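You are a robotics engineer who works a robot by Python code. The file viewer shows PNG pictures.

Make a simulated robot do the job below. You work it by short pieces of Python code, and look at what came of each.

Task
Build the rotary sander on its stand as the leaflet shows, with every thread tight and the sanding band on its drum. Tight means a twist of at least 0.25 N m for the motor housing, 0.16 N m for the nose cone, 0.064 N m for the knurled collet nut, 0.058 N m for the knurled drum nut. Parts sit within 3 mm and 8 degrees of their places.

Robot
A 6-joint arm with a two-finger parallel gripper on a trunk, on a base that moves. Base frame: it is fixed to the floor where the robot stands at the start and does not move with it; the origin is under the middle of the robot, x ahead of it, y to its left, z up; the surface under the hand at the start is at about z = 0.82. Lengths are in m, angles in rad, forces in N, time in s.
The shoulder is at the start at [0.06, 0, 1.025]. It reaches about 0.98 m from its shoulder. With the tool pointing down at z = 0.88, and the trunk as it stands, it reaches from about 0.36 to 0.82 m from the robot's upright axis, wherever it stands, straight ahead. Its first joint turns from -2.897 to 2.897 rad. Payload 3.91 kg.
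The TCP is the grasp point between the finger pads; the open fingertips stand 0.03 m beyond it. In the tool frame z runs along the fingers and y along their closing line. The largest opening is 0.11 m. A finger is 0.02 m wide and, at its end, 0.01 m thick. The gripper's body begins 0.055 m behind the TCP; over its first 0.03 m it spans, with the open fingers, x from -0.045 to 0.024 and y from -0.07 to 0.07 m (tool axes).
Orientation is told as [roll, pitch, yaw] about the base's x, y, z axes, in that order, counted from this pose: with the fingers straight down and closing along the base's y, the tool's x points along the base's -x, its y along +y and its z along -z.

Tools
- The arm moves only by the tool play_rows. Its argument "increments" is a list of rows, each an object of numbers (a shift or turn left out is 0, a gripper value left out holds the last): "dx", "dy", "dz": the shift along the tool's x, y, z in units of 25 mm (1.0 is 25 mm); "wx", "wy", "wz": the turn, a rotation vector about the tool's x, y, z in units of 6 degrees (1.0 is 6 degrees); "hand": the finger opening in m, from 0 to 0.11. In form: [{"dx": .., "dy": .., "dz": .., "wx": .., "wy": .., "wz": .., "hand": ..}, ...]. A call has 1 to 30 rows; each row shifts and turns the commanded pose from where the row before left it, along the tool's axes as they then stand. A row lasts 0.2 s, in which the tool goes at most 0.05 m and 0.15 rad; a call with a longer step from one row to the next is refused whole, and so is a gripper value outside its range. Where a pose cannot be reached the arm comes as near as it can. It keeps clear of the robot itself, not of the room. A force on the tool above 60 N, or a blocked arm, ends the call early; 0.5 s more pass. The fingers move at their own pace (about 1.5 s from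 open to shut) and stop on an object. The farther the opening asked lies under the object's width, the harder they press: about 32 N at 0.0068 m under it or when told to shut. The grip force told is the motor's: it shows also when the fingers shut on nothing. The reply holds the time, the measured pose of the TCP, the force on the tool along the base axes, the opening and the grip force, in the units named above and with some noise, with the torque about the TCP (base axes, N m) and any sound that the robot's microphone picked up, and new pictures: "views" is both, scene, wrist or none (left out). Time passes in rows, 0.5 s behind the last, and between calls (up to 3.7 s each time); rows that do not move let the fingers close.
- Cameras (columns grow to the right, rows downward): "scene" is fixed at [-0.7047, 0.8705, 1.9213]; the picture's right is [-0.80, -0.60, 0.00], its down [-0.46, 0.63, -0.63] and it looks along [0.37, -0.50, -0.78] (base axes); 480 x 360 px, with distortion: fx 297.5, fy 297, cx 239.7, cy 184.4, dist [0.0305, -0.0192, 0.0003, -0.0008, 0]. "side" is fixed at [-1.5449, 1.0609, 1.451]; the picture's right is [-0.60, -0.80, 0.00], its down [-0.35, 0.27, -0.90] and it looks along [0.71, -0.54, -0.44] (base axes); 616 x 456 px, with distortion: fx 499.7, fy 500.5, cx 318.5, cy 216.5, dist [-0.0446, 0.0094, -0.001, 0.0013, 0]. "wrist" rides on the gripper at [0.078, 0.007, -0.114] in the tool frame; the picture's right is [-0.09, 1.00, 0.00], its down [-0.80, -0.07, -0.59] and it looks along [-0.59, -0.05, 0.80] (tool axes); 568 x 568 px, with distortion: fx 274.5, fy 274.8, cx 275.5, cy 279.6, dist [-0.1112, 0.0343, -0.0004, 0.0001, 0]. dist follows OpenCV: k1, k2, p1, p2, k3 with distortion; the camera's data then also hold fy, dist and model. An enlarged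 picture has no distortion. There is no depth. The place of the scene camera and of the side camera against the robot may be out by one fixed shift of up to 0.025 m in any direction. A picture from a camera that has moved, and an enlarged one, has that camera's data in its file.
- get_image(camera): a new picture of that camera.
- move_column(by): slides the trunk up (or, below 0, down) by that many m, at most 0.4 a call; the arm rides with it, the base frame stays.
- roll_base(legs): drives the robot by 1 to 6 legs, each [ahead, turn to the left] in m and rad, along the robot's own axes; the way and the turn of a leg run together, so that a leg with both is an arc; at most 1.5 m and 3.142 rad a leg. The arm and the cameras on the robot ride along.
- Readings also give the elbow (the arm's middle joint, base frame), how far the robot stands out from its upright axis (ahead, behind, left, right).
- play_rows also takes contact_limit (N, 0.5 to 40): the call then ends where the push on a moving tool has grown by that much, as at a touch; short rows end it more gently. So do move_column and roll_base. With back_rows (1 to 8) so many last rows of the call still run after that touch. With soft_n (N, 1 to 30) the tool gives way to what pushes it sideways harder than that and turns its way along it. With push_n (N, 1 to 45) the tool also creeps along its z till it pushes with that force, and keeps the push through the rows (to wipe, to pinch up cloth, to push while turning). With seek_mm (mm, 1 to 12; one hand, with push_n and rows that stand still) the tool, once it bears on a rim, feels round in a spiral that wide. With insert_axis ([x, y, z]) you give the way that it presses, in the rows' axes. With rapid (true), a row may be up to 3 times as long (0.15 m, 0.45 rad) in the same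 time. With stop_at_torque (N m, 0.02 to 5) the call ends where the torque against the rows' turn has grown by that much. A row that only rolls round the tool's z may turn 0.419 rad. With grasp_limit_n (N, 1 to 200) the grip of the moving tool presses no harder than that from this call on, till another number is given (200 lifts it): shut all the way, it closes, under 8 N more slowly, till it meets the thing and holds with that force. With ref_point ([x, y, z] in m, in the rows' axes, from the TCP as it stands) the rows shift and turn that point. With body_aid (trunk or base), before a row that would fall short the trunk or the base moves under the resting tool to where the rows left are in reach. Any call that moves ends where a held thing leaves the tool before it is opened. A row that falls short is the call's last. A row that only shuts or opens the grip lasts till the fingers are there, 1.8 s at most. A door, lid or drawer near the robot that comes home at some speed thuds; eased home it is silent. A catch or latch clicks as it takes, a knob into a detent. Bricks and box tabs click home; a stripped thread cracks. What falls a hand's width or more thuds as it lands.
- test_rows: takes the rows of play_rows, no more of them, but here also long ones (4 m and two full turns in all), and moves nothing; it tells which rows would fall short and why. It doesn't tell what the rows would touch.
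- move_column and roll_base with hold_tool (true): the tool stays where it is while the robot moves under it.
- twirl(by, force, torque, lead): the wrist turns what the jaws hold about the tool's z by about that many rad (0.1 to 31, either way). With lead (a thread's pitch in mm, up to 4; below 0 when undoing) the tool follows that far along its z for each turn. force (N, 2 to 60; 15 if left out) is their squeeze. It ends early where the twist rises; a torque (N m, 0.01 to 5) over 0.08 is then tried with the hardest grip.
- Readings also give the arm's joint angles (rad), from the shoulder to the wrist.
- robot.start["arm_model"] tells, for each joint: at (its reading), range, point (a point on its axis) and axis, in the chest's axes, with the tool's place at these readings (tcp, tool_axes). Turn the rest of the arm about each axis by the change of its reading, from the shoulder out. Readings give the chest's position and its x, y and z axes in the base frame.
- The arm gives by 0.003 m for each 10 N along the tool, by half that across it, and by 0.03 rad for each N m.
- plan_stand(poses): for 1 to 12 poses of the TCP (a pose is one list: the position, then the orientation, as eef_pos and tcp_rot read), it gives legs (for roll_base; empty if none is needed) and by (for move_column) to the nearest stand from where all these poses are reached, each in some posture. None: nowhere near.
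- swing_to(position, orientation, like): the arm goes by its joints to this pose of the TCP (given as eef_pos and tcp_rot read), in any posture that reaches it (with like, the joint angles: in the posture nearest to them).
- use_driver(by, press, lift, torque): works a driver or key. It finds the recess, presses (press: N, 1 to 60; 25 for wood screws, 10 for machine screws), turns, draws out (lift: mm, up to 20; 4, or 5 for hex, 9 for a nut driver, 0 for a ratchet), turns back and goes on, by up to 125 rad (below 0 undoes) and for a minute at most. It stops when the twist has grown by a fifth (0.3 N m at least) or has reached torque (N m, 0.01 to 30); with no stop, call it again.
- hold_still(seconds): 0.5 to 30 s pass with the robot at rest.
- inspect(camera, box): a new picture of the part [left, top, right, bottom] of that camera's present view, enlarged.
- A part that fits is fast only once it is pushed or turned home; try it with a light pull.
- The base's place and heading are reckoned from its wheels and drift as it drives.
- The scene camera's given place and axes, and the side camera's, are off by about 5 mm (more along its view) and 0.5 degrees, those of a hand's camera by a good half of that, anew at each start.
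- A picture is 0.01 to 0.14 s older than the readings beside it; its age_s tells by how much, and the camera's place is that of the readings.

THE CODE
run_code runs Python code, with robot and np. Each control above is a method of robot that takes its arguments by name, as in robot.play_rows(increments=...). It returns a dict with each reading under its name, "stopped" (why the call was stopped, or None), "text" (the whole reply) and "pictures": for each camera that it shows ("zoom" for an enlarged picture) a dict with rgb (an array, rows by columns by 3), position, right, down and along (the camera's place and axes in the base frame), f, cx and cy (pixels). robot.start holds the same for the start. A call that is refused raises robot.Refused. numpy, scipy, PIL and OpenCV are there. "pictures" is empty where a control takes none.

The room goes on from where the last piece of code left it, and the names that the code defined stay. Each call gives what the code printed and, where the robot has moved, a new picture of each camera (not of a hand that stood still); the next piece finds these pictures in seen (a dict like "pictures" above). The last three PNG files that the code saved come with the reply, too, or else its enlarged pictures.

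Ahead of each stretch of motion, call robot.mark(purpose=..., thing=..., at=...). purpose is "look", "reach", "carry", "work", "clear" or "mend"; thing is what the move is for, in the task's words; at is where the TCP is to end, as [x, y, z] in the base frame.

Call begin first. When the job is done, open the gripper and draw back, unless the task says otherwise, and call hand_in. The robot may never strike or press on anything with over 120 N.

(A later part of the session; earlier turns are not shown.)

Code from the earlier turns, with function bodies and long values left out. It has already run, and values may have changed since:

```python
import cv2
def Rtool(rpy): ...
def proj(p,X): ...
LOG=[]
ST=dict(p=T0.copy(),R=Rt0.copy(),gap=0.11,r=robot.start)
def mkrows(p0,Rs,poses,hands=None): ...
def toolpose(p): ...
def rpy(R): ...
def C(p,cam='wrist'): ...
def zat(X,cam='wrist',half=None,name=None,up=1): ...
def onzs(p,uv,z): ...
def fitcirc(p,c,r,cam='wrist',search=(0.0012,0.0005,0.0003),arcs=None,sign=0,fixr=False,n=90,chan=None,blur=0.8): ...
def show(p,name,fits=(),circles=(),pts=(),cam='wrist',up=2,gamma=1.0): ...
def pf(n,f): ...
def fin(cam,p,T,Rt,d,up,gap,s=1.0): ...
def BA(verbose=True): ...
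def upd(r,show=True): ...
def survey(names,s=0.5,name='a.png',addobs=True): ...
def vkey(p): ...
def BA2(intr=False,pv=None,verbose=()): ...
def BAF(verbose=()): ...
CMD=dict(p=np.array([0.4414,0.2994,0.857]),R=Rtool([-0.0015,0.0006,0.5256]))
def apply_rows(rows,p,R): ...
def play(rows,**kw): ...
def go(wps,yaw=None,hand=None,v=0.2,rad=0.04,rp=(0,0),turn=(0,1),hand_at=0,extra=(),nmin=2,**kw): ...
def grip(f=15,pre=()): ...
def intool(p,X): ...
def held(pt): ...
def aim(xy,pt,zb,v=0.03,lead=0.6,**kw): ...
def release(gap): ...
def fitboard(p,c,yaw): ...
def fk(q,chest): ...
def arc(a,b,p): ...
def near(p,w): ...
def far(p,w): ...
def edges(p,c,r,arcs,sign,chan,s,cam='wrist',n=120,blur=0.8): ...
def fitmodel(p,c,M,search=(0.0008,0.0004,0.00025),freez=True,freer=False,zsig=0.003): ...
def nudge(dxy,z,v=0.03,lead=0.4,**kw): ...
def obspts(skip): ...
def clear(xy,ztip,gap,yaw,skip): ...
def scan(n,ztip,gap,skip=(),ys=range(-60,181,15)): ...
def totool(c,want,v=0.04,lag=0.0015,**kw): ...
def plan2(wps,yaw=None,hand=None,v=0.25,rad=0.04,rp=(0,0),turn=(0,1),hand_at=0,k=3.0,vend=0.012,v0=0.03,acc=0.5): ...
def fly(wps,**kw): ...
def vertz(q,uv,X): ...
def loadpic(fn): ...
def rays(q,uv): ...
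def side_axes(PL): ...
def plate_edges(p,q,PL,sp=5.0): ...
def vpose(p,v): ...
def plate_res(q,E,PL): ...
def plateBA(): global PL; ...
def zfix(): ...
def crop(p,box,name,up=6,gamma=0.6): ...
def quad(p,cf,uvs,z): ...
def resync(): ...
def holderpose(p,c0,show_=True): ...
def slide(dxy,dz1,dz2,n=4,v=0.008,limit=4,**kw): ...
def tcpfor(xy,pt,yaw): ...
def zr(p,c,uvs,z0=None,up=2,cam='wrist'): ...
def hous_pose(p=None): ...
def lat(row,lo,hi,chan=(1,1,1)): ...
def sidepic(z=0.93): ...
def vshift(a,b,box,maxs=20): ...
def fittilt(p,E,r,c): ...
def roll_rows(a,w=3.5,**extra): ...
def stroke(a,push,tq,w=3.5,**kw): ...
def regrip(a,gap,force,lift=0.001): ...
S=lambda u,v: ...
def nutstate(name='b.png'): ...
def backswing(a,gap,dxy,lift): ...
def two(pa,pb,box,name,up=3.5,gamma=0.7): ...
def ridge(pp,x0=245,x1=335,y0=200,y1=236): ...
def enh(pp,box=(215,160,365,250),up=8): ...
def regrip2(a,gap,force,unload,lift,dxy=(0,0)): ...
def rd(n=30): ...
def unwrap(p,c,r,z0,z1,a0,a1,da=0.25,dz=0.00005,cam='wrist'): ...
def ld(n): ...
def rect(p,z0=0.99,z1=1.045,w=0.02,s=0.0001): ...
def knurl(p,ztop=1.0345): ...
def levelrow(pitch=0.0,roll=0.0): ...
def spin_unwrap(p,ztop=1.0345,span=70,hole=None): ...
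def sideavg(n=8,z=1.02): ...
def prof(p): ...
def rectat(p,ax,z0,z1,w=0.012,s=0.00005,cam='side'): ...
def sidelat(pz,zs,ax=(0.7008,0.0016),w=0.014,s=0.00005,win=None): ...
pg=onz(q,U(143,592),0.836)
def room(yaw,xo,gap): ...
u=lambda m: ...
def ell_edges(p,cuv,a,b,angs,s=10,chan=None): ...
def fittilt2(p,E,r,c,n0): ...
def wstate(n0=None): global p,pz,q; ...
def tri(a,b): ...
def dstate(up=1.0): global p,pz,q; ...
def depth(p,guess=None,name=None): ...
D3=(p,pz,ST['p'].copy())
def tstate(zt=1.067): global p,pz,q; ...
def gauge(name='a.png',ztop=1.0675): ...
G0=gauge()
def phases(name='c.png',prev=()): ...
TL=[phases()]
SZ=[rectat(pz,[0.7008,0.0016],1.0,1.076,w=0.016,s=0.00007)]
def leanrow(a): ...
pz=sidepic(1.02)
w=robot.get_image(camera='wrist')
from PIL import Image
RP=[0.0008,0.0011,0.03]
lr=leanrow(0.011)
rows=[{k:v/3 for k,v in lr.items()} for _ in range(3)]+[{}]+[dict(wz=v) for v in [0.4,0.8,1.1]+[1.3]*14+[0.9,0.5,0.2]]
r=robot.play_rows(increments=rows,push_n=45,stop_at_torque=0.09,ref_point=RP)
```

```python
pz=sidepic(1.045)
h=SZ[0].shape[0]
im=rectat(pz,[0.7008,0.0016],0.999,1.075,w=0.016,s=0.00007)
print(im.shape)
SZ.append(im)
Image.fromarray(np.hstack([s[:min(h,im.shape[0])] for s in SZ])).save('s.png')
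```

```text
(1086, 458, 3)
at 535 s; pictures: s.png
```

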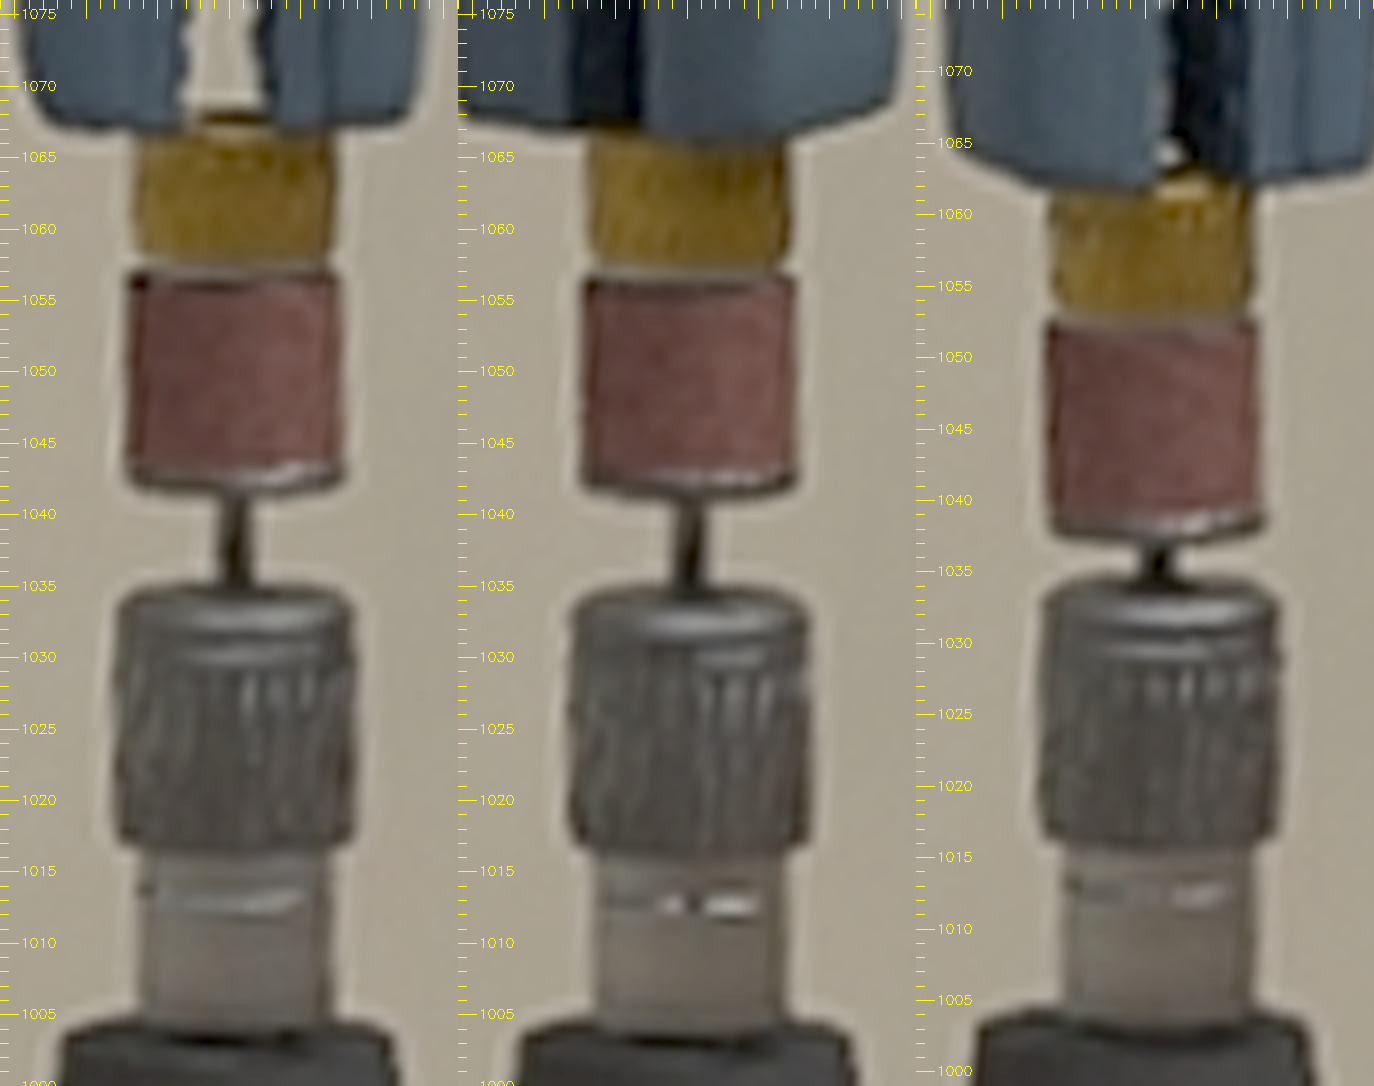

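```python
pt1=zat(held([0.0005,0.0008,0.031]),half=47); q=C(pt1)
zt=ST['p'][2]-0.030
cd=fitmodel(pt1,[*held([0.0005,0.0008,0.03])[:2],zt],[(0.0069,0,[(-10,10)],0),(0.0074,-0.0087,[(135,225)],0)],search=(0.0012,0.0005,0.0002),freez=False)
def topview(p,c,z,w=0.004,s=0.00001):
    q=C(p); d=q['position'][:2]-np.array(c[:2]); d/=np.linalg.norm(d); n=np.array([d[1],-d[0]])
    U=np.arange(-w,w,s); V=np.arange(w,-w,-s)
    X=np.stack([c[0]+n[0]*U[None]+d[0]*V[:,None],c[1]+n[1]*U[None]+d[1]*V[:,None],z+0*U[None]+0*V[:,None]],-1)
    uv=proj(q,X).astype(np.float32); im=cv2.remap(p['rgb'],uv[...,0],uv[...,1],cv2.INTER_CUBIC)
    im=np.ascontiguousarray((255*(np.clip(im,0,255)/160.).clip(0,1)**0.6).astype(np.uint8))
    for k in np.arange(-int(w*2000),int(w*2000)+1):
        y=int(round((w-k/2000)/s)); cv2.line(im,(0,y),(24 if k%2==0 else 10,y),(255,255,0),1)
        if k%2==0: cv2.putText(im,'%d'%(k//2),(26,y+4),0,0.45,(255,255,0),1)
    print('tan view',np.linalg.norm(q['position'][:2]-np.array(c[:2]))/(q['position'][2]-z))
    return im
TV=[topview(pt1,cd['c'],zt)]
Image.fromarray(TV[0]).save('t.png')
print(type(LOG),len(LOG)); print(str(LOG[-1])[:300] if len(LOG) else '')
for nm in ('D0','D1','D2','D2b','D3','G0'):
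    v=globals()[nm]; print(nm,type(v), list(v.keys()) if isinstance(v,dict) else (len(v) if hasattr(v,'__len__') else ''))
```

```text
fit [0.6996 0.0007 1.0639] tool [0.0005 0.0008 0.03  ] mad 0.023 frac [np.float64(0.0), np.float64(1.0)] 
tan view 0.5780175633870853
<class 'list'> 179
{'stopped': None, 'text': "time: 534.5\neef_pos: [0.6991, -0.0015, 1.0947]\ntcp_rot: [0.003, -0.002, -0.136]\nwrist_force: [-0.3, 1.5, 45.2]\nft_torque: [0.09, 0.01, 0.03]\nfinger_gap: 0.0048\ngrip_force: 0.1\njoint angles: [0.002, 0.648, 0.0, 1.091, 0.002, 1.405, 0.134]\nelbow: [0.3329, -0.0027, 1.
D0 <class 'tuple'> 3
D1 <class 'tuple'> 3
D2 <class 'tuple'> 3
D2b <class 'tuple'> 3
D3 <class 'tuple'> 3
G0 <class 'tuple'> 2
at 535 s; pictures: t.png
```

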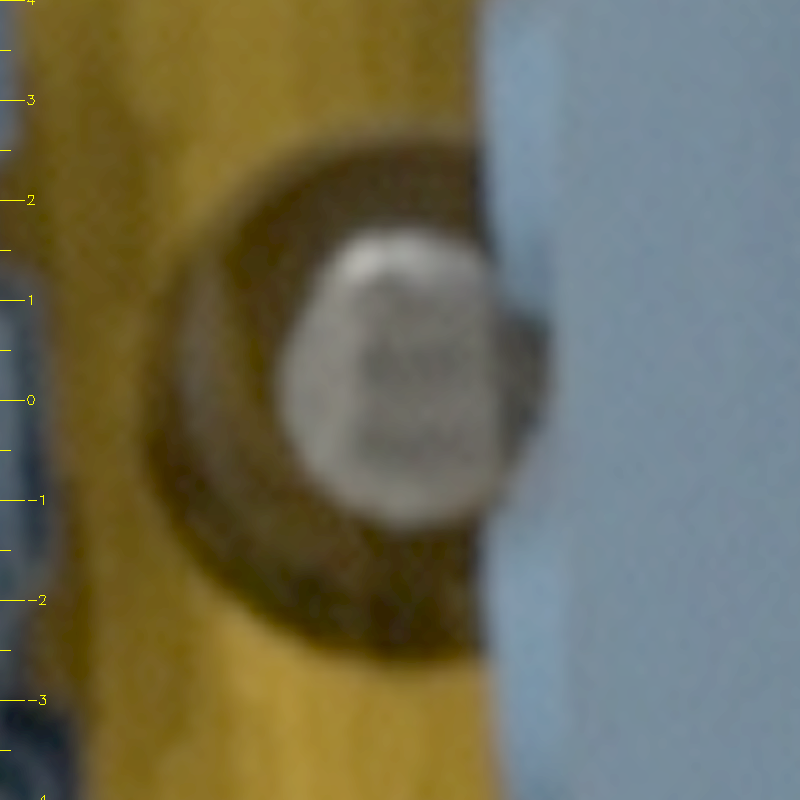

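```python
known=('time','eef_pos','tcp_rot','wrist_force','ft_torque','finger_gap','grip_force','joint angles','elbow','trunk travel left (down, up)','robot x, y, heading','stands out','chest position','chest axes',"joints allow a turn about the tool's z of")
for i,r_ in enumerate(LOG):
    if r_.get('time',0)>290:
        ex=[l for l in r_['text'].split('\n') if l.split(':')[0] not in known]
        print(i,r_['time'],r_['eef_pos'],'yaw',r_['tcp_rot'][2],'F',r_['wrist_force'],'T',r_['ft_torque'],'g',r_['finger_gap'],r_['grip_force'],' | '.join(ex)[:260])
```

```text
0.29] | fingers rolled: 9.006 | strokes: 5
120 369.6 [0.6981, -0.0013, 1.0532] yaw 0.473 F [-0.6, -0.9, 1.1] T [0.03, 0.02, 0.02] g 0.0163 31.6 mean force: [-0.05, -0.11, -0.08]
121 372.4 [0.7006, -0.0004, 1.0545] yaw 0.101 F [-0.2, -0.2, 0.5] T [-0.01, -0.01, 0.02] g 0.0163 32.3 
122 373.8 [0.7002, 0.0003, 1.0535] yaw 0.099 F [-0.8, 0.2, 12.2] T [-0.01, 0.02, -0.01] g 0.0163 31.9 mean force: [-0.06, 0.08, 10.14]
123 378.4 [0.6997, 0.0011, 1.0501] yaw -2.655 F [-0.3, 0.9, 13.5] T [-0.01, 0.01, 0.03] g 0.0159 32.0 
124 383.4 [0.7003, -0.0001, 1.0498] yaw 2.748 F [0.1, 0.1, -0.7] T [-0.03, 0.03, 0.01] g 0.0166 31.9 mean force: [-0.32, -0.11, -0.25]
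125 391.0 [0.7001, -0.0004, 1.0501] yaw -2.656 F [-0.4, 0.1, 7.1] T [0.0, -0.02, 0.02] g 0.0165 31.9 
126 395.0 [0.7001, -0.001, 1.053] yaw 0.588 F [0.4, -0.6, 0.4] T [-0.02, 0.03, 0.04] g 0.0161 32.3 mean force: [-0.22, -0.11, 0.0]
127 400.4 [0.6993, 0.0009, 1.0439] yaw -0.073 F [1.8, 0.7, 19.1] T [0.06, -0.04, 0.02] g 0.0155 32.2 
128 403.2 [0.6985, 0.0017, 1.0685] yaw -0.074 F [-0.6, -0.6, 0.0] T [0.02, -0.04, 0.03] g 0.0052 0.0 
129 405.0 [0.7, -0.0008, 1.0657] yaw -0.072 F [-0.4, -0.1, 4.1] T [0.0, -0.01, -0.03] g 0.0052 0.1 stopped in row 7: the force on the tool changed by as much as was asked; the commanded pose now lies on the row's line, as far along as the tool got
130 407.0 [0.7003, -0.0007, 1.0658] yaw -0.091 F [0.0, -0.2, 4.6] T [0.02, 0.0, 0.0] g 0.0052 0.0 stopped in row 8: the torque grew by the amount asked; the commanded pose is now the measured one
131 411.5 [0.6998, -0.0005, 1.0654] yaw -0.616 F [-0.2, 0.5, 39.3] T [0.03, -0.03, 0.03] g 0.0053 0.4 
132 413.3 [0.703, -0.0008, 1.0647] yaw -0.834 F [-1.1, -0.1, 6.3] T [-0.05, 0.03, 0.0] g 0.0052 0.3 stopped in row 6: the torque grew by the amount asked; the commanded pose is now the measured one
133 417.4 [0.6983, -0.0015, 1.0649] yaw -2.072 F [1.4, -2.0, 43.7] T [0.07, -0.08, 0.0] g 0.0045 0.1 
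134 421.8 [0.356, 0.4025, 0.8962] yaw -1.746 F [-0.2, -0.3, 0.2] T [0.0, 0.01, -0.02] g 0.0201 0.0 
135 422.7 [0.3559, 0.4009, 0.8829] yaw -1.746 F [-0.2, 0.3, 0.1] T [0.01, 0.02, -0.02] g 0.0112 0.0 
136 423.6 [0.3556, 0.4021, 0.884] yaw -1.746 F [-0.5, 0.6, -0.2] T [-0.02, -0.02, 0.0] g 0.0023 32.1 
137 428.1 [0.6995, -0.0007, 1.0945] yaw -2.014 F [-0.3, 0.0, 0.2] T [0.01, -0.01, -0.03] g 0.0026 32.0 
138 430.5 [0.7004, -0.0012, 1.0754] yaw -2.014 F [0.5, -1.1, 4.6] T [0.04, -0.02, 0.01] g 0.0026 31.6 heard: snap | stopped in row 9: the force on the tool changed by as much as was asked; the commanded pose now lies on the row's line, as far along as the tool got
139 431.5 [0.7004, -0.0012, 1.0753] yaw -2.014 F [-1.1, -0.2, 0.1] T [0.01, -0.04, -0.01] g 0.0206 0.0 
140 435.6 [0.3931, 0.4313, 0.8704] yaw -1.748 F [-0.1, 0.0, 0.6] T [-0.03, 0.01, 0.01] g 0.0206 0.0 
141 437.6 [0.3908, 0.4292, 0.861] yaw -1.747 F [0.1, 0.0, 0.9] T [-0.02, 0.02, -0.02] g 0.0115 13.1 mean force: [0.06, -0.02, -0.23]
142 441.8 [0.6994, -0.0021, 1.1076] yaw -2.01 F [0.9, -0.4, 0.4] T [-0.02, -0.01, 0.02] g 0.0114 13.6 
143 444.2 [0.6991, -0.0002, 1.0787] yaw -2.01 F [0.2, -0.7, 0.7] T [-0.02, 0.0, 0.02] g 0.0114 12.4 stopped in row 9: the force on the tool changed by as much as was asked; the commanded pose now lies on the row's line, as far along as the tool got
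144 444.8 [0.6993, -0.0001, 1.0783] yaw -2.01 F [0.2, -0.8, -0.6] T [0.02, -0.01, 0.02] g 0.0203 0.1 mean force: [-0.11, 0.11, 0.62]
145 449.2 [0.3985, 0.5509, 0.8767] yaw -1.266 F [-0.7, -0.5, 0.3] T [0.0, -0.01, 0.01] g 0.0203 0.0 
146 450.4 [0.3986, 0.5515, 0.8616] yaw -1.266 F [0.5, 0.2, 1.1] T [0.01, -0.02, -0.03] g 0.0203 0.0 
147 451.4 [0.3987, 0.5516, 0.8612] yaw -1.257 F [-0.8, -0.4, 0.1] T [0.03, -0.03, -0.01] g 0.0147 9.2 mean force: [-0.12, 0.08, 0.2]
148 456.1 [0.6978, -0.0006, 1.0999] yaw -2.01 F [-0.5, -0.4, -0.2] T [0.02, -0.02, -0.03] g 0.0147 8.9 
149 458.3 [0.6993, 0.0004, 1.0778] yaw -2.01 F [0.1, 0.4, 1.7] T [0.03, -0.03, -0.01] g 0.0147 8.9 stopped in row 8: the force on the tool changed by as much as was asked; the commanded pose now lies on the row's line, as far along as the tool got
150 458.8 [0.6996, 0.0004, 1.0773] yaw -2.01 F [-0.3, -0.1, -0.6] T [0.03, 0.0, 0.01] g 0.0218 0.1 mean force: [0.18, 0.07, 0.53]
151 464.8 [0.579, 0.3013, 0.8659] yaw 0.169 F [0.2, 0.0, -0.3] T [0.0, 0.0, 0.02] g 0.0212 0.1 
152 466.5 [0.578, 0.3024, 0.8578] yaw 0.171 F [0.7, -0.7, 0.2] T [-0.02, -0.01, 0.03] g 0.0212 0.2 stopped in row 6: the force on the tool changed by as much as was asked; the commanded pose now lies on the row's line, as far along as the tool got
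153 468.2 [0.5779, 0.3023, 0.8577] yaw 0.169 F [-0.5, 0.6, 4.1] T [0.03, -0.02, -0.03] g 0.0014 31.4 mean force: [-0.64, -0.43, 3.18]
154 470.2 [0.556, 0.345, 0.8592] yaw -0.33 F [-0.2, 0.0, -0.7] T [0.01, 0.0, -0.02] g 0.0014 9.3 
155 472.0 [0.5554, 0.351, 0.8634] yaw -0.336 F [-0.5, 0.0, 0.1] T [0.0, -0.01, 0.01] g 0.0224 0.1 
156 474.0 [0.5532, 0.3516, 0.8569] yaw -0.336 F [-0.6, -1.5, 1.9] T [0.04, -0.01, 0.02] g 0.0204 0.1 stopped in row 6: the force on the tool changed by as much as was asked; the commanded pose now lies on the row's line, as far along as the tool got
157 475.8 [0.5529, 0.3513, 0.8569] yaw -0.336 F [0.3, 0.2, 1.2] T [0.06, -0.01, -0.01] g 0.0121 3.3 mean force: [0.07, -0.01, 0.83]
158 476.8 [0.5528, 0.3524, 0.8653] yaw -0.336 F [0.4, -0.5, 0.8] T [0.0, 0.01, 0.0] g 0.0122 3.2 
159 481.3 [0.6992, -0.0027, 1.1029] yaw 1.131 F [-0.1, -0.2, -0.1] T [-0.01, 0.02, 0.01] g 0.0122 3.3 
160 482.8 [0.7009, 0.0004, 1.0949] yaw 1.131 F [0.2, 0.2, -0.2] T [0.02, -0.03, 0.02] g 0.0122 3.8 stopped in row 3: the force on the tool changed by as much as was asked; the commanded pose now lies on the row's line, as far along as the tool got
161 483.4 [0.6995, -0.0025, 1.0958] yaw 1.129 F [0.7, -1.1, 0.3] T [0.02, -0.02, 0.0] g 0.0122 3.6 
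162 484.3 [0.6992, -0.003, 1.0939] yaw 1.129 F [-0.5, 0.1, 0.7] T [0.01, -0.02, 0.01] g 0.0122 3.5 
163 485.3 [0.6986, -0.0029, 1.0878] yaw 1.129 F [-0.4, 0.5, 1.5] T [0.02, -0.05, 0.03] g 0.0122 3.8 
164 486.1 [0.698, -0.0012, 1.0875] yaw 1.129 F [0.2, 0.4, 2.4] T [0.0, -0.02, 0.01] g 0.0215 0.1 mean force: [-0.32, -0.07, 2.22]
165 487.1 [0.7, -0.003, 1.0971] yaw 1.129 F [0.1, 0.7, 0.7] T [-0.04, 0.04, -0.02] g 0.0215 0.2 
166 491.3 [0.5888, 0.2664, 0.8682] yaw 2.757 F [-0.4, -0.6, -0.7] T [-0.01, -0.01, 0.01] g 0.0215 0.1 
167 492.8 [0.5868, 0.2651, 0.8598] yaw 2.757 F [-0.8, 0.7, 0.0] T [0.01, 0.0, 0.0] g 0.0132 19.9 mean force: [0.02, -0.42, 0.39]
168 496.1 [0.7002, 0.0004, 1.1058] yaw 2.757 F [-0.4, 0.2, -0.6] T [0.03, -0.02, 0.04] g 0.0132 19.7 
169 497.9 [0.6989, -0.0013, 1.0951] yaw 2.757 F [-0.5, -0.3, 1.1] T [-0.01, 0.0, 0.04] g 0.0132 20.2 stopped in row 6: the force on the tool changed by as much as was asked; the commanded pose now lies on the row's line, as far along as the tool got
170 501.9 [0.6985, -0.0002, 1.0932] yaw -2.741 F [-0.6, 0.1, 8.9] T [-0.01, 0.0, 0.01] g 0.0132 19.6 
171 507.0 [0.7014, 0.0018, 1.0942] yaw 2.755 F [0.7, -0.1, 0.3] T [0.02, -0.02, -0.02] g 0.0132 31.8 mean force: [0.03, -0.06, 0.08]
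172 511.0 [0.6995, -0.0002, 1.0908] yaw -2.743 F [0.4, -1.2, 6.3] T [0.06, 0.02, -0.01] g 0.0132 32.0 
173 515.9 [0.6991, 0.0007, 1.0889] yaw 2.758 F [-0.1, -0.4, -0.4] T [0.0, 0.01, 0.01] g 0.0135 31.9 mean force: [0.0, -0.02, 0.23]
174 519.9 [0.7003, 0.0002, 1.0867] yaw -2.745 F [-0.5, 0.6, 5.9] T [0.08, 0.02, 0.03] g 0.0136 31.9 
175 524.9 [0.6988, -0.0013, 1.1022] yaw 2.751 F [-0.2, -0.3, 0.4] T [0.02, 0.0, 0.0] g 0.0048 0.1 
176 526.5 [0.6995, 0.0014, 1.0987] yaw 2.754 F [0.1, -0.4, 1.3] T [0.01, -0.03, -0.02] g 0.0048 0.1 stopped in row 5: the force on the tool changed by as much as was asked; the commanded pose now lies on the row's line, as far along as the tool got
177 529.2 [0.6999, 0.002, 1.0983] yaw 2.183 F [-1.0, -0.1, 25.2] T [-0.08, 0.02, 0.04] g 0.0048 0.0 
178 534.5 [0.6991, -0.0015, 1.0947] yaw -0.136 F [-0.3, 1.5, 45.2] T [0.09, 0.01, 0.03] g 0.0048 0.1 heard: pop
at 535 s; pictures: none, as the robot has not moved
```

```python
for nm in ('D3','G0'):
    for v in globals()[nm]:
        print(nm,type(v), list(v.keys()) if isinstance(v,dict) else np.shape(v), v.get('position') if isinstance(v,dict) else '')
print(pg['position'])
```

```text
D3 <class 'dict'> ['position', 'right', 'down', 'along', 'f', 'cx', 'cy', 'age_s', 'rgb', '_im', '_b'] [0.7766 0.0249 1.2011]
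D3 <class 'dict'> ['position', 'right', 'down', 'along', 'f', 'cx', 'cy', 'age_s', 'rgb'] [-1.5449  1.0609  1.451 ]
D3 <class 'numpy.ndarray'> (3,) 
G0 <class 'dict'> ['position', 'right', 'down', 'along', 'f', 'cx', 'cy', 'age_s', 'rgb', '_im', '_b'] [ 0.7703 -0.0363  1.2162]
G0 <class 'dict'> ['c', 'uv', 'E', 'r'] None
Traceback (most recent call last):
  File "code241", line 4, in <module>
    print(pg['position'])
          ~~^^^^^^^^^^^^
IndexError: only integers, slices (`:`), ellipsis (`...`), numpy.newaxis (`None`) and integer or boolean arrays are valid indices
at 535 s; pictures: none, as the robot has not moved
```

```python
tv=[]
print(G0[1]['c'], D3[2])
tv.append(topview(G0[0],G0[1]['c'],G0[1]['c'][2])[:,100:700])
tv.append(TV[0][:,100:700])
Image.fromarray(np.hstack(tv)).save('t.png')
Image.fromarray(D3[0]['rgb']).resize((1136,1136),Image.BICUBIC).save('u.png')
```

```text
[0.7003 0.0003 1.0679] [0.7009 0.0016 1.0877]
tan view 0.5647689048927408
at 535 s; pictures: t.png, u.png
```

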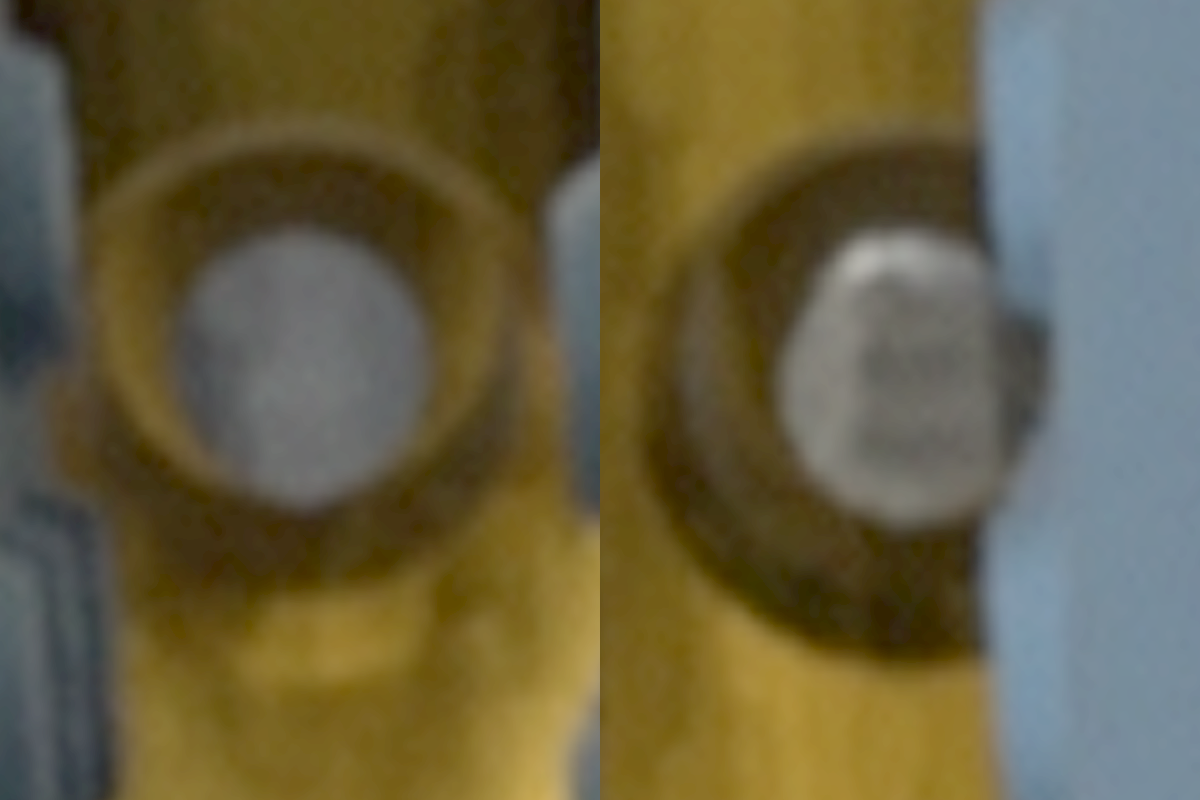

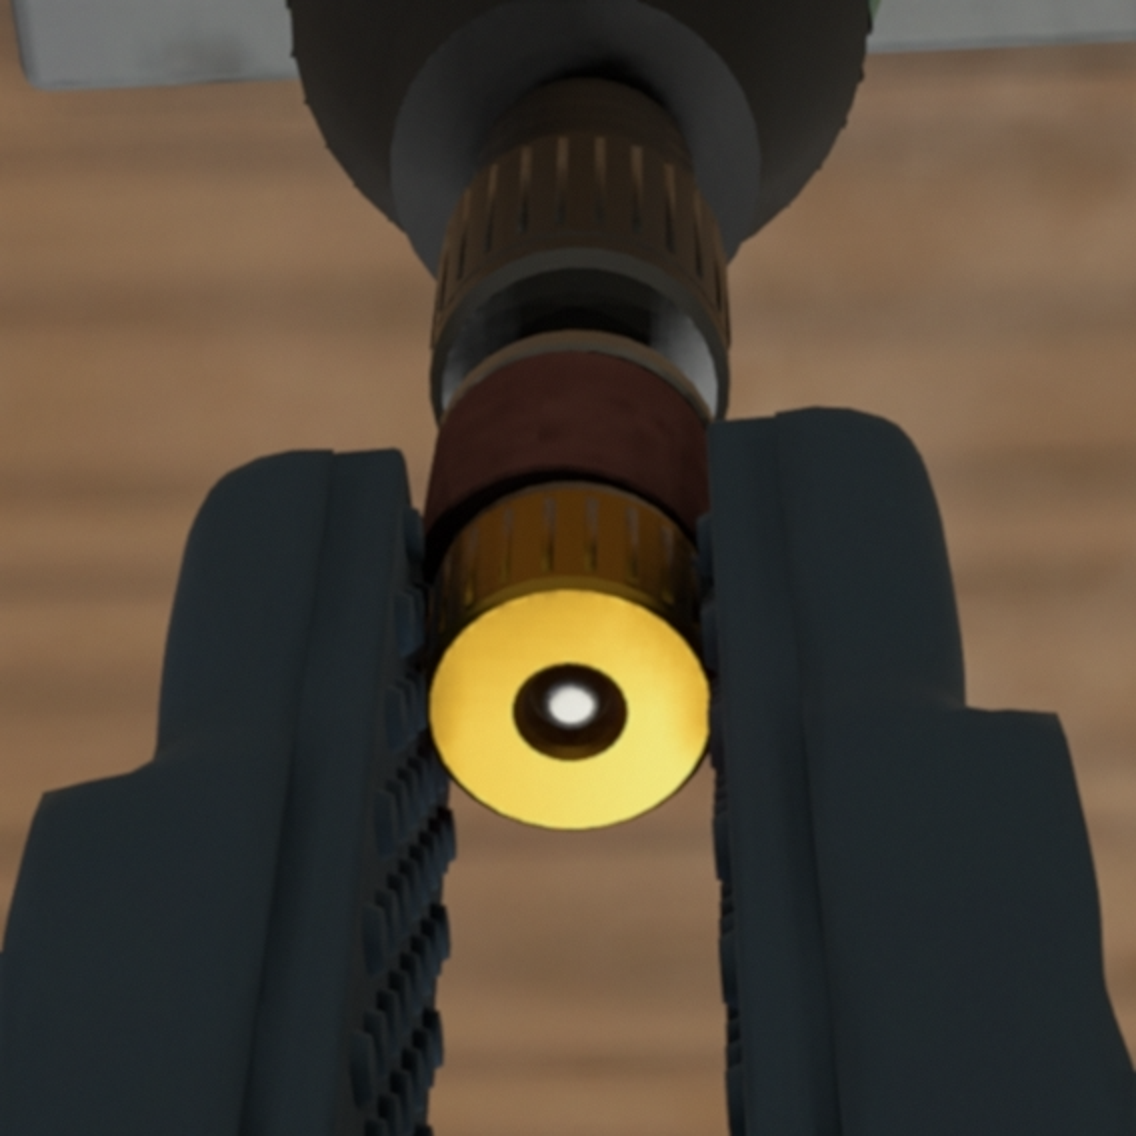

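```python
robot.mark(purpose='mend',thing='mandrel',at=[0.700,0.001,1.095])
lr=leanrow(-0.019)
rows=[{k:v*f for k,v in lr.items()} for f in (0.35,0.3,0.2,0.15)]+[{}]*2
r=robot.play_rows(increments=rows,push_n=1,ref_point=[0.0005,0.0008,0.03],views='wrist'); upd(r)
pz=sidepic(1.045)
im=rectat(pz,[0.7008,0.0016],1.000,1.076,w=0.016,s=0.00007); SZ.append(im)
Image.fromarray(np.hstack([SZ[0],SZ[1],SZ[-1]])).save('s.png')
pt2=zat(held([0.0005,0.0008,0.031]),half=47); zt=ST['p'][2]-0.030
cd=fitmodel(pt2,[*held([0.0005,0.0008,0.03])[:2],zt],[(0.0074,-0.0087,[(135,225)],0)],search=(0.0018,0.0005,0.0002),freez=False)
show(pt2,'a.png',fits=[cd],up=2,gamma=0.6)
```

```text
t 535.9 TCP [ 0.7026 -0.0015  1.0953] rpy [-0.0037  0.0042 -0.1374] | eef [0.7016, -0.0018, 1.0951] F [0.0, -0.3, 1.5] T [-0.01, 0.05, 0.02] gap 0.0048 grip 0.4 stop None
  >> mean force: [0.08, -0.39, 2.33]
fit [ 0.7019 -0.0006  1.0653] tool [0.0007 0.0009 0.03  ] mad 0.016 frac [np.float64(1.0)] 
at 536 s; pictures: scene, wrist, side, s.png, a.png
```

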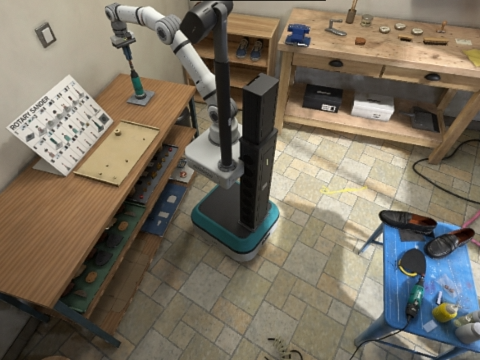

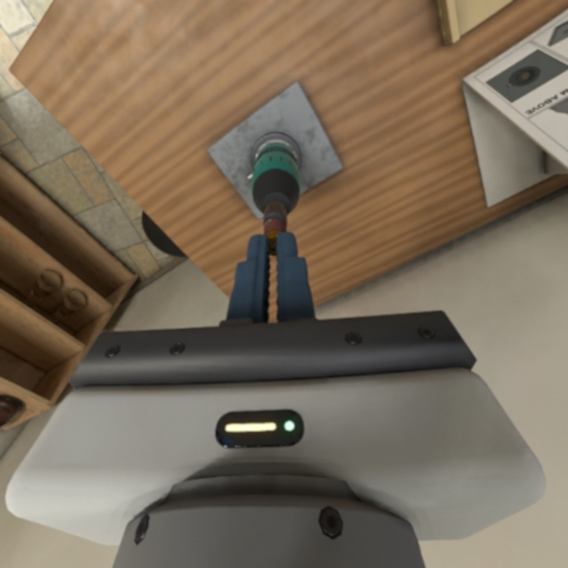

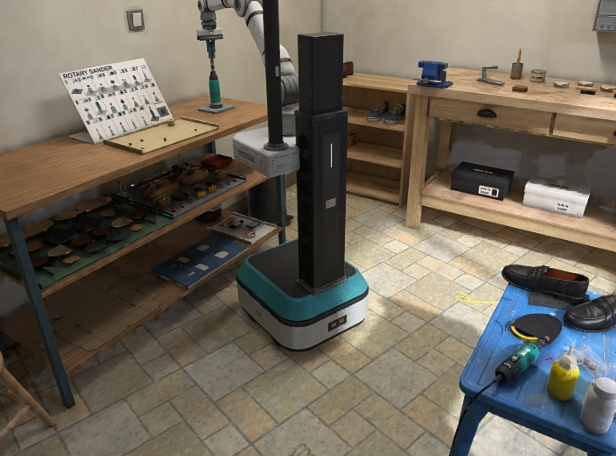

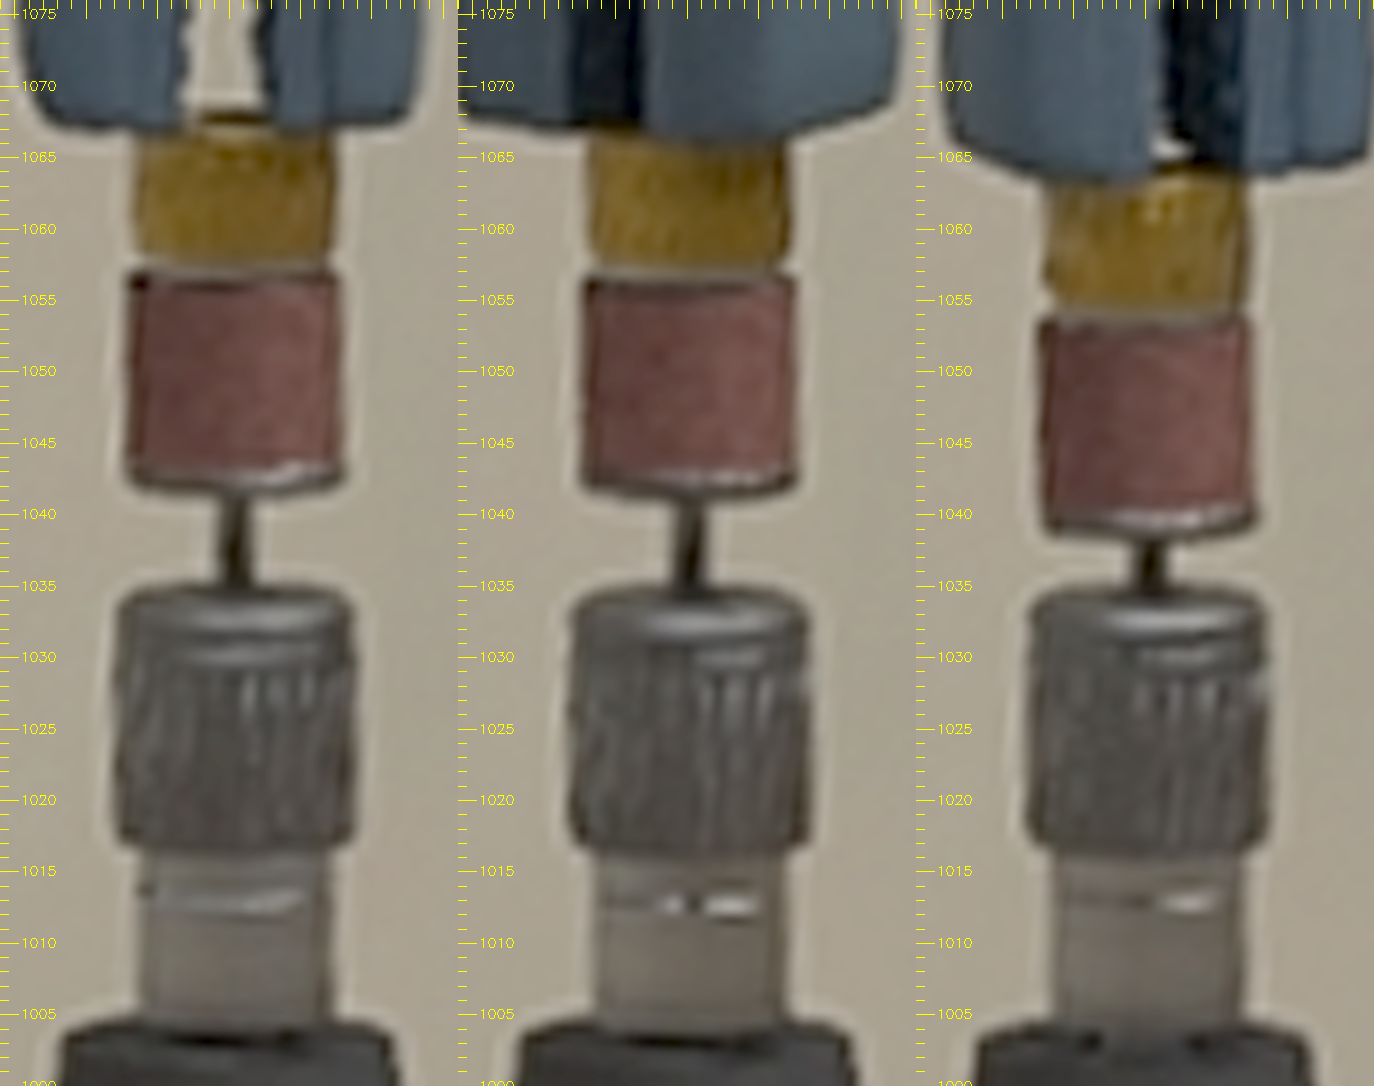

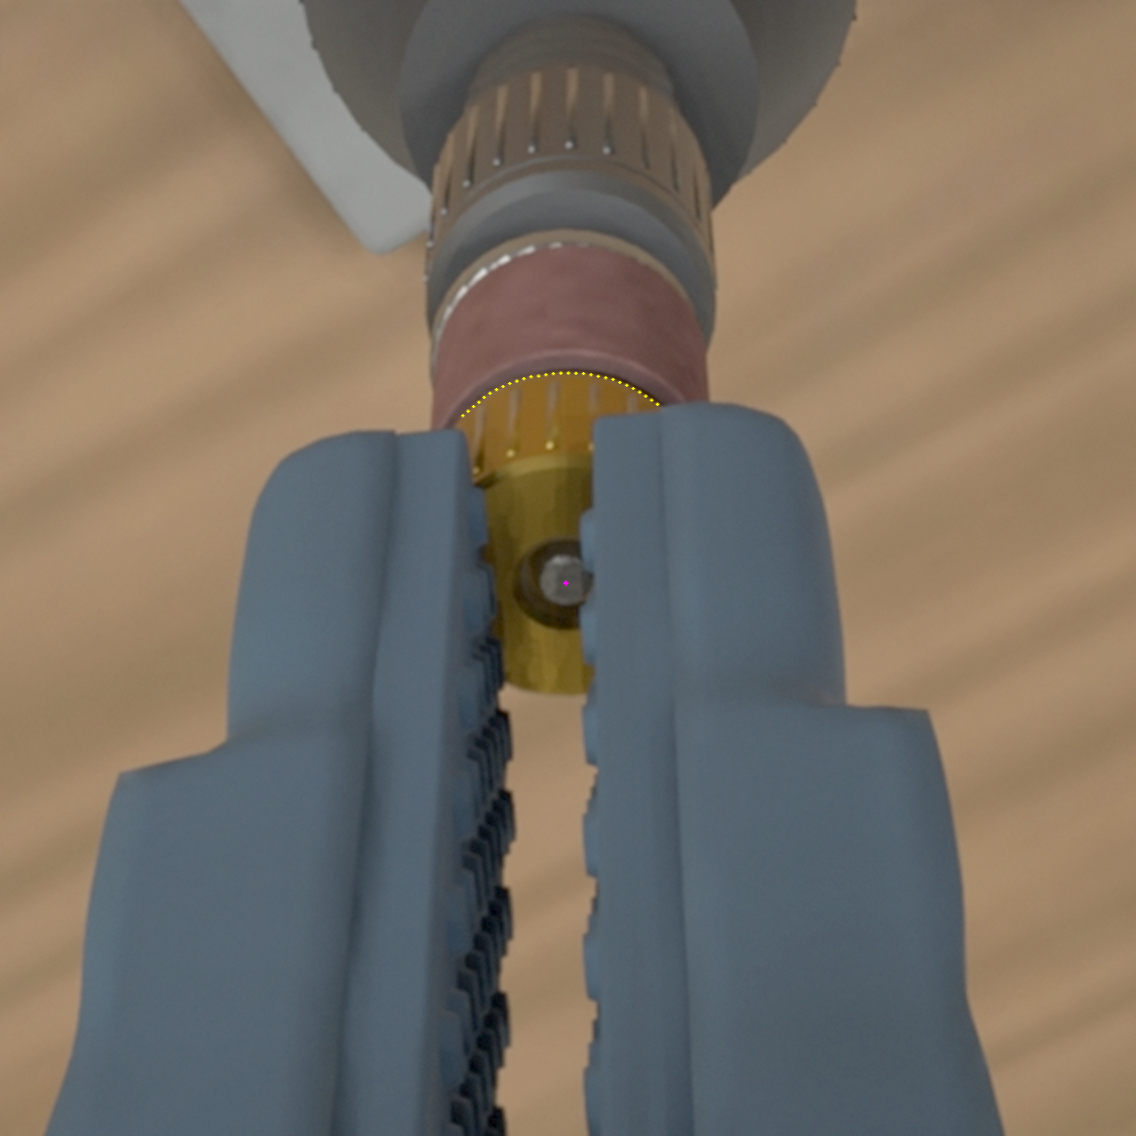

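```python
pp_,RR_=toolpose(D3[0]); print(pp_,rpy(RR_))
f_=fitmodel(D3[0],[0.7005,0.001,1.068],[(0.0069,0,[(-60,60),(120,240)],0),(0.0074,-0.0087,[(135,225)],0)],search=(0.002,0.0006,0.0002),freez=True)
show(D3[0],'a.png',fits=[f_],up=1,gamma=0.6)
# fixed features in the present hand view: top rim of the nose cone
f2_=fitmodel(pt2,[0.7008,0.0016,1.0035],[(0.0125,0,[(70,150),(210,290)],0)],search=(0.002,0.0006,0.0003),freez=False,freer=True)
show(pt2,'b.png',fits=[f2_],up=1,gamma=0.6)
```

```text
[0.7009 0.0016 1.0877] [-0.0063 -0.007  -2.7467]
fit [0.6993 0.0014 1.0653] tool [-0.0015 -0.0003  0.0224] mad 0.013 frac [np.float64(1.0), np.float64(0.43)] 
fit [0.7012 0.0018 1.0035] tool [0.0015 0.0034 0.0918] mad 0.097 frac [np.float64(0.8)] ('d', array([26.8551]))
at 536 s; pictures: a.png, b.png
```

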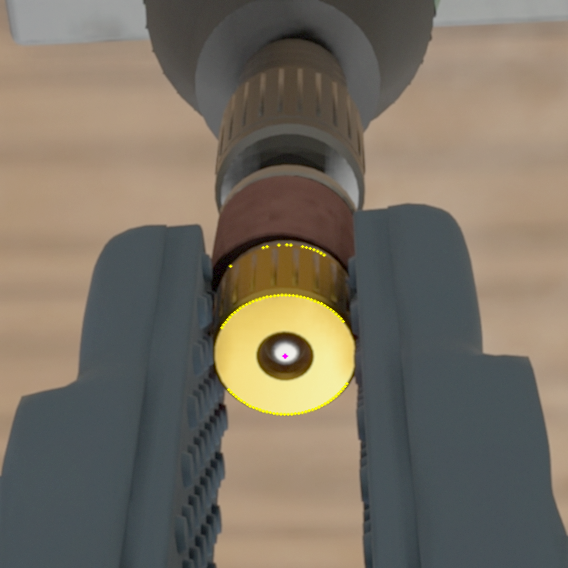

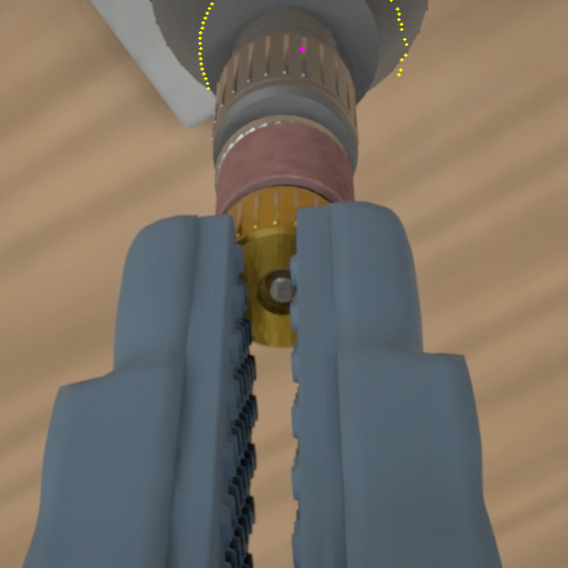

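```python
robot.mark(purpose='mend',thing='mandrel',at=[0.7011,0.002,1.0888])
yw=rpy(ST['R'])[2]; CMD['p']=ST['p'].copy(); CMD['R']=Rtool([0,0,yw]); Rc=CMD['R']
P0=CMD['p'].copy()
poses=[(np.array([0.7020,-0.0002,1.0978]),Rc),(np.array([0.7012,0.0017,1.0985]),Rc),(np.array([0.7011,0.002,1.0975]),Rc),(np.array([0.7011,0.002,1.0945]),Rc),(np.array([0.7011,0.002,1.091]),Rc),(np.array([0.7011,0.002,1.0885]),Rc)]
rows=mkrows(P0,Rc,poses,[0.022]*6)
r=play(rows,contact_limit=4,views='wrist')
pt3=zat(held([0,0,0.027]),half=47)
cd=fitmodel(pt3,[0.701,0.0016,1.0645],[(0.0069,0,None,0),(0.0074,-0.0087,[(135,225)],0)],search=(0.002,0.0006,0.0002),freez=True)
show(pt3,'a.png',fits=[cd],up=2,gamma=0.6)
```

```text
t 537.5 TCP [0.7029 0.0035 1.0862] rpy [-0.0003  0.0032 -0.1379] | eef [0.7005, 0.0031, 1.0867] F [-0.2, 0.1, 0.4] T [0.02, 0.01, -0.01] gap 0.0218 grip 0.1 stop None
   err mm [ 1.847   1.4804 -2.3473] cmd rpy [ 0.      0.     -0.1374]
fit [0.7028 0.0011 1.064 ] tool [-0.0002 -0.0023  0.0222] mad 0.041 frac [np.float64(0.69), np.float64(1.0)]
at 538 s; pictures: scene, wrist, side, a.png
```

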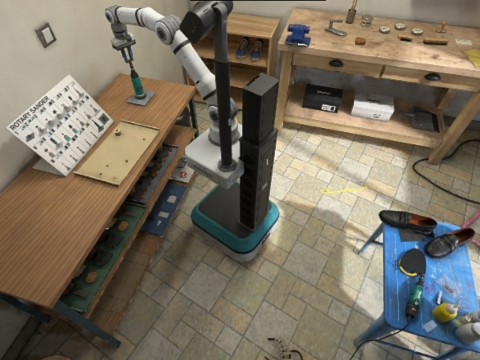

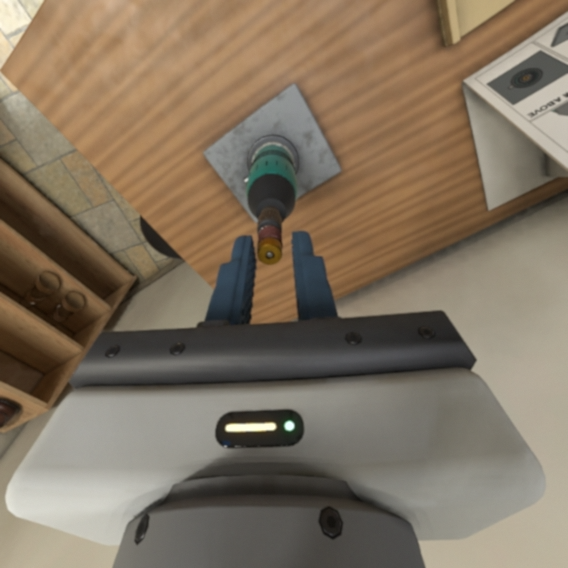

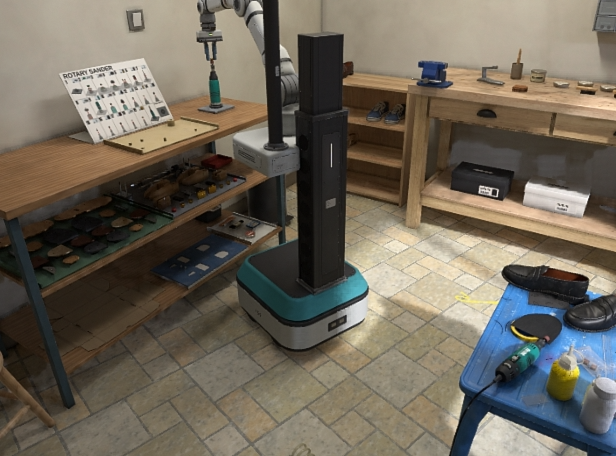

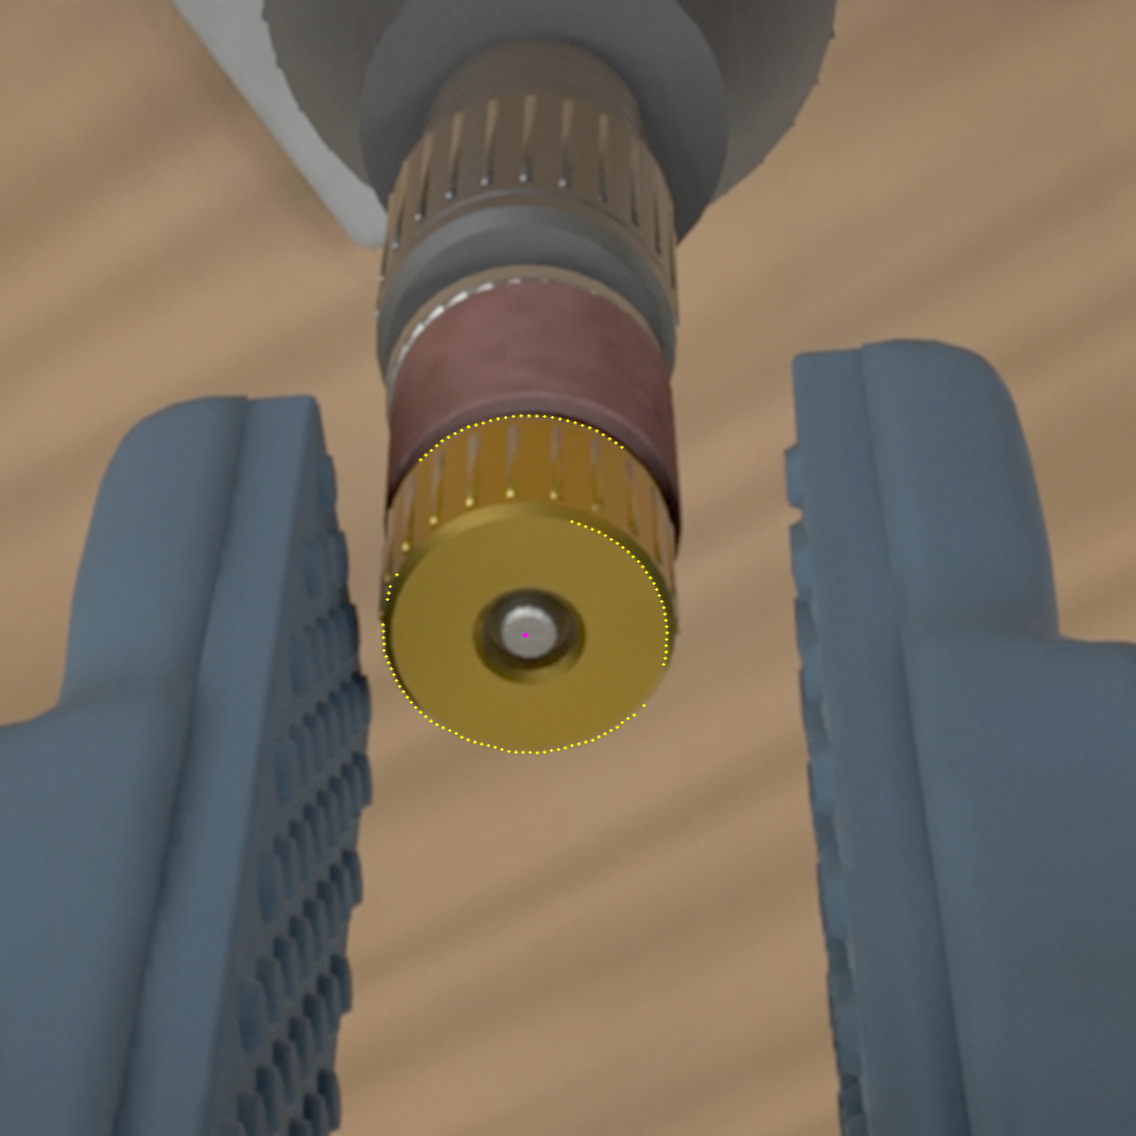

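```python
robot.mark(purpose='mend',thing='mandrel',at=[0.7015,0.0018,1.096])
d=CMD['R'].T@np.array([-0.0013,-0.0016,0.0003])/0.025
r=play([dict(dx=float(d[0]),dy=float(d[1]),dz=float(d[2])),dict(hand=0.0)],grasp_limit_n=20)
z_g=ST['p'][2]
r=play([dict(dz=-x/0.025) for x in (0.001,0.001,0.001,0.001,0.001,0.0015,0.002,0.0015)],contact_limit=3)
print('lifted',ST['p'][2]-z_g)
pz=sidepic(1.045)
im=rectat(pz,[0.7008,0.0016],1.000,1.076,w=0.016,s=0.00007); SZ.append(im)
Image.fromarray(np.hstack([SZ[0],SZ[-2],SZ[-1]])).save('s.png')
zat(held([0,0,0.04]),half=47,name='a.png',up=1)
```

```text
t 538.7 TCP [0.7006 0.0027 1.0869] rpy [-0.0011  0.0026 -0.1377] | eef [0.6984, 0.0005, 1.0877] F [-0.3, -0.3, 5.3] T [-0.02, 0.03, -0.02] gap 0.0128 grip 19.9 stop None
  >> heard: snap
   err mm [ 0.8044  2.2946 -1.896 ] cmd rpy [ 0.      0.     -0.1374]
t 540.9 TCP [0.6987 0.0021 1.0943] rpy [-0.0017  0.0032 -0.1386] | eef [0.6988, -0.0, 1.0936] F [-0.1, 0.3, -0.3] T [0.0, 0.0, 0.03] gap 0.0128 grip 19.7 stop stopped in row 8: the force on the tool changed by as much as was asked; the commanded pose now lies on the row's line, as far along as the tool got
  >> heard: pop
  >> stopped in row 8: the force on the tool changed by as much as was asked; the commanded pose now lies on the row's line, as far along as the tool got
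   err mm [-1.0906  1.6692  0.    ] cmd rpy [ 0.      0.     -0.1374]
lifted 0.007356249416973659
at 542 s; pictures: scene, wrist, side, s.png, a.png
```

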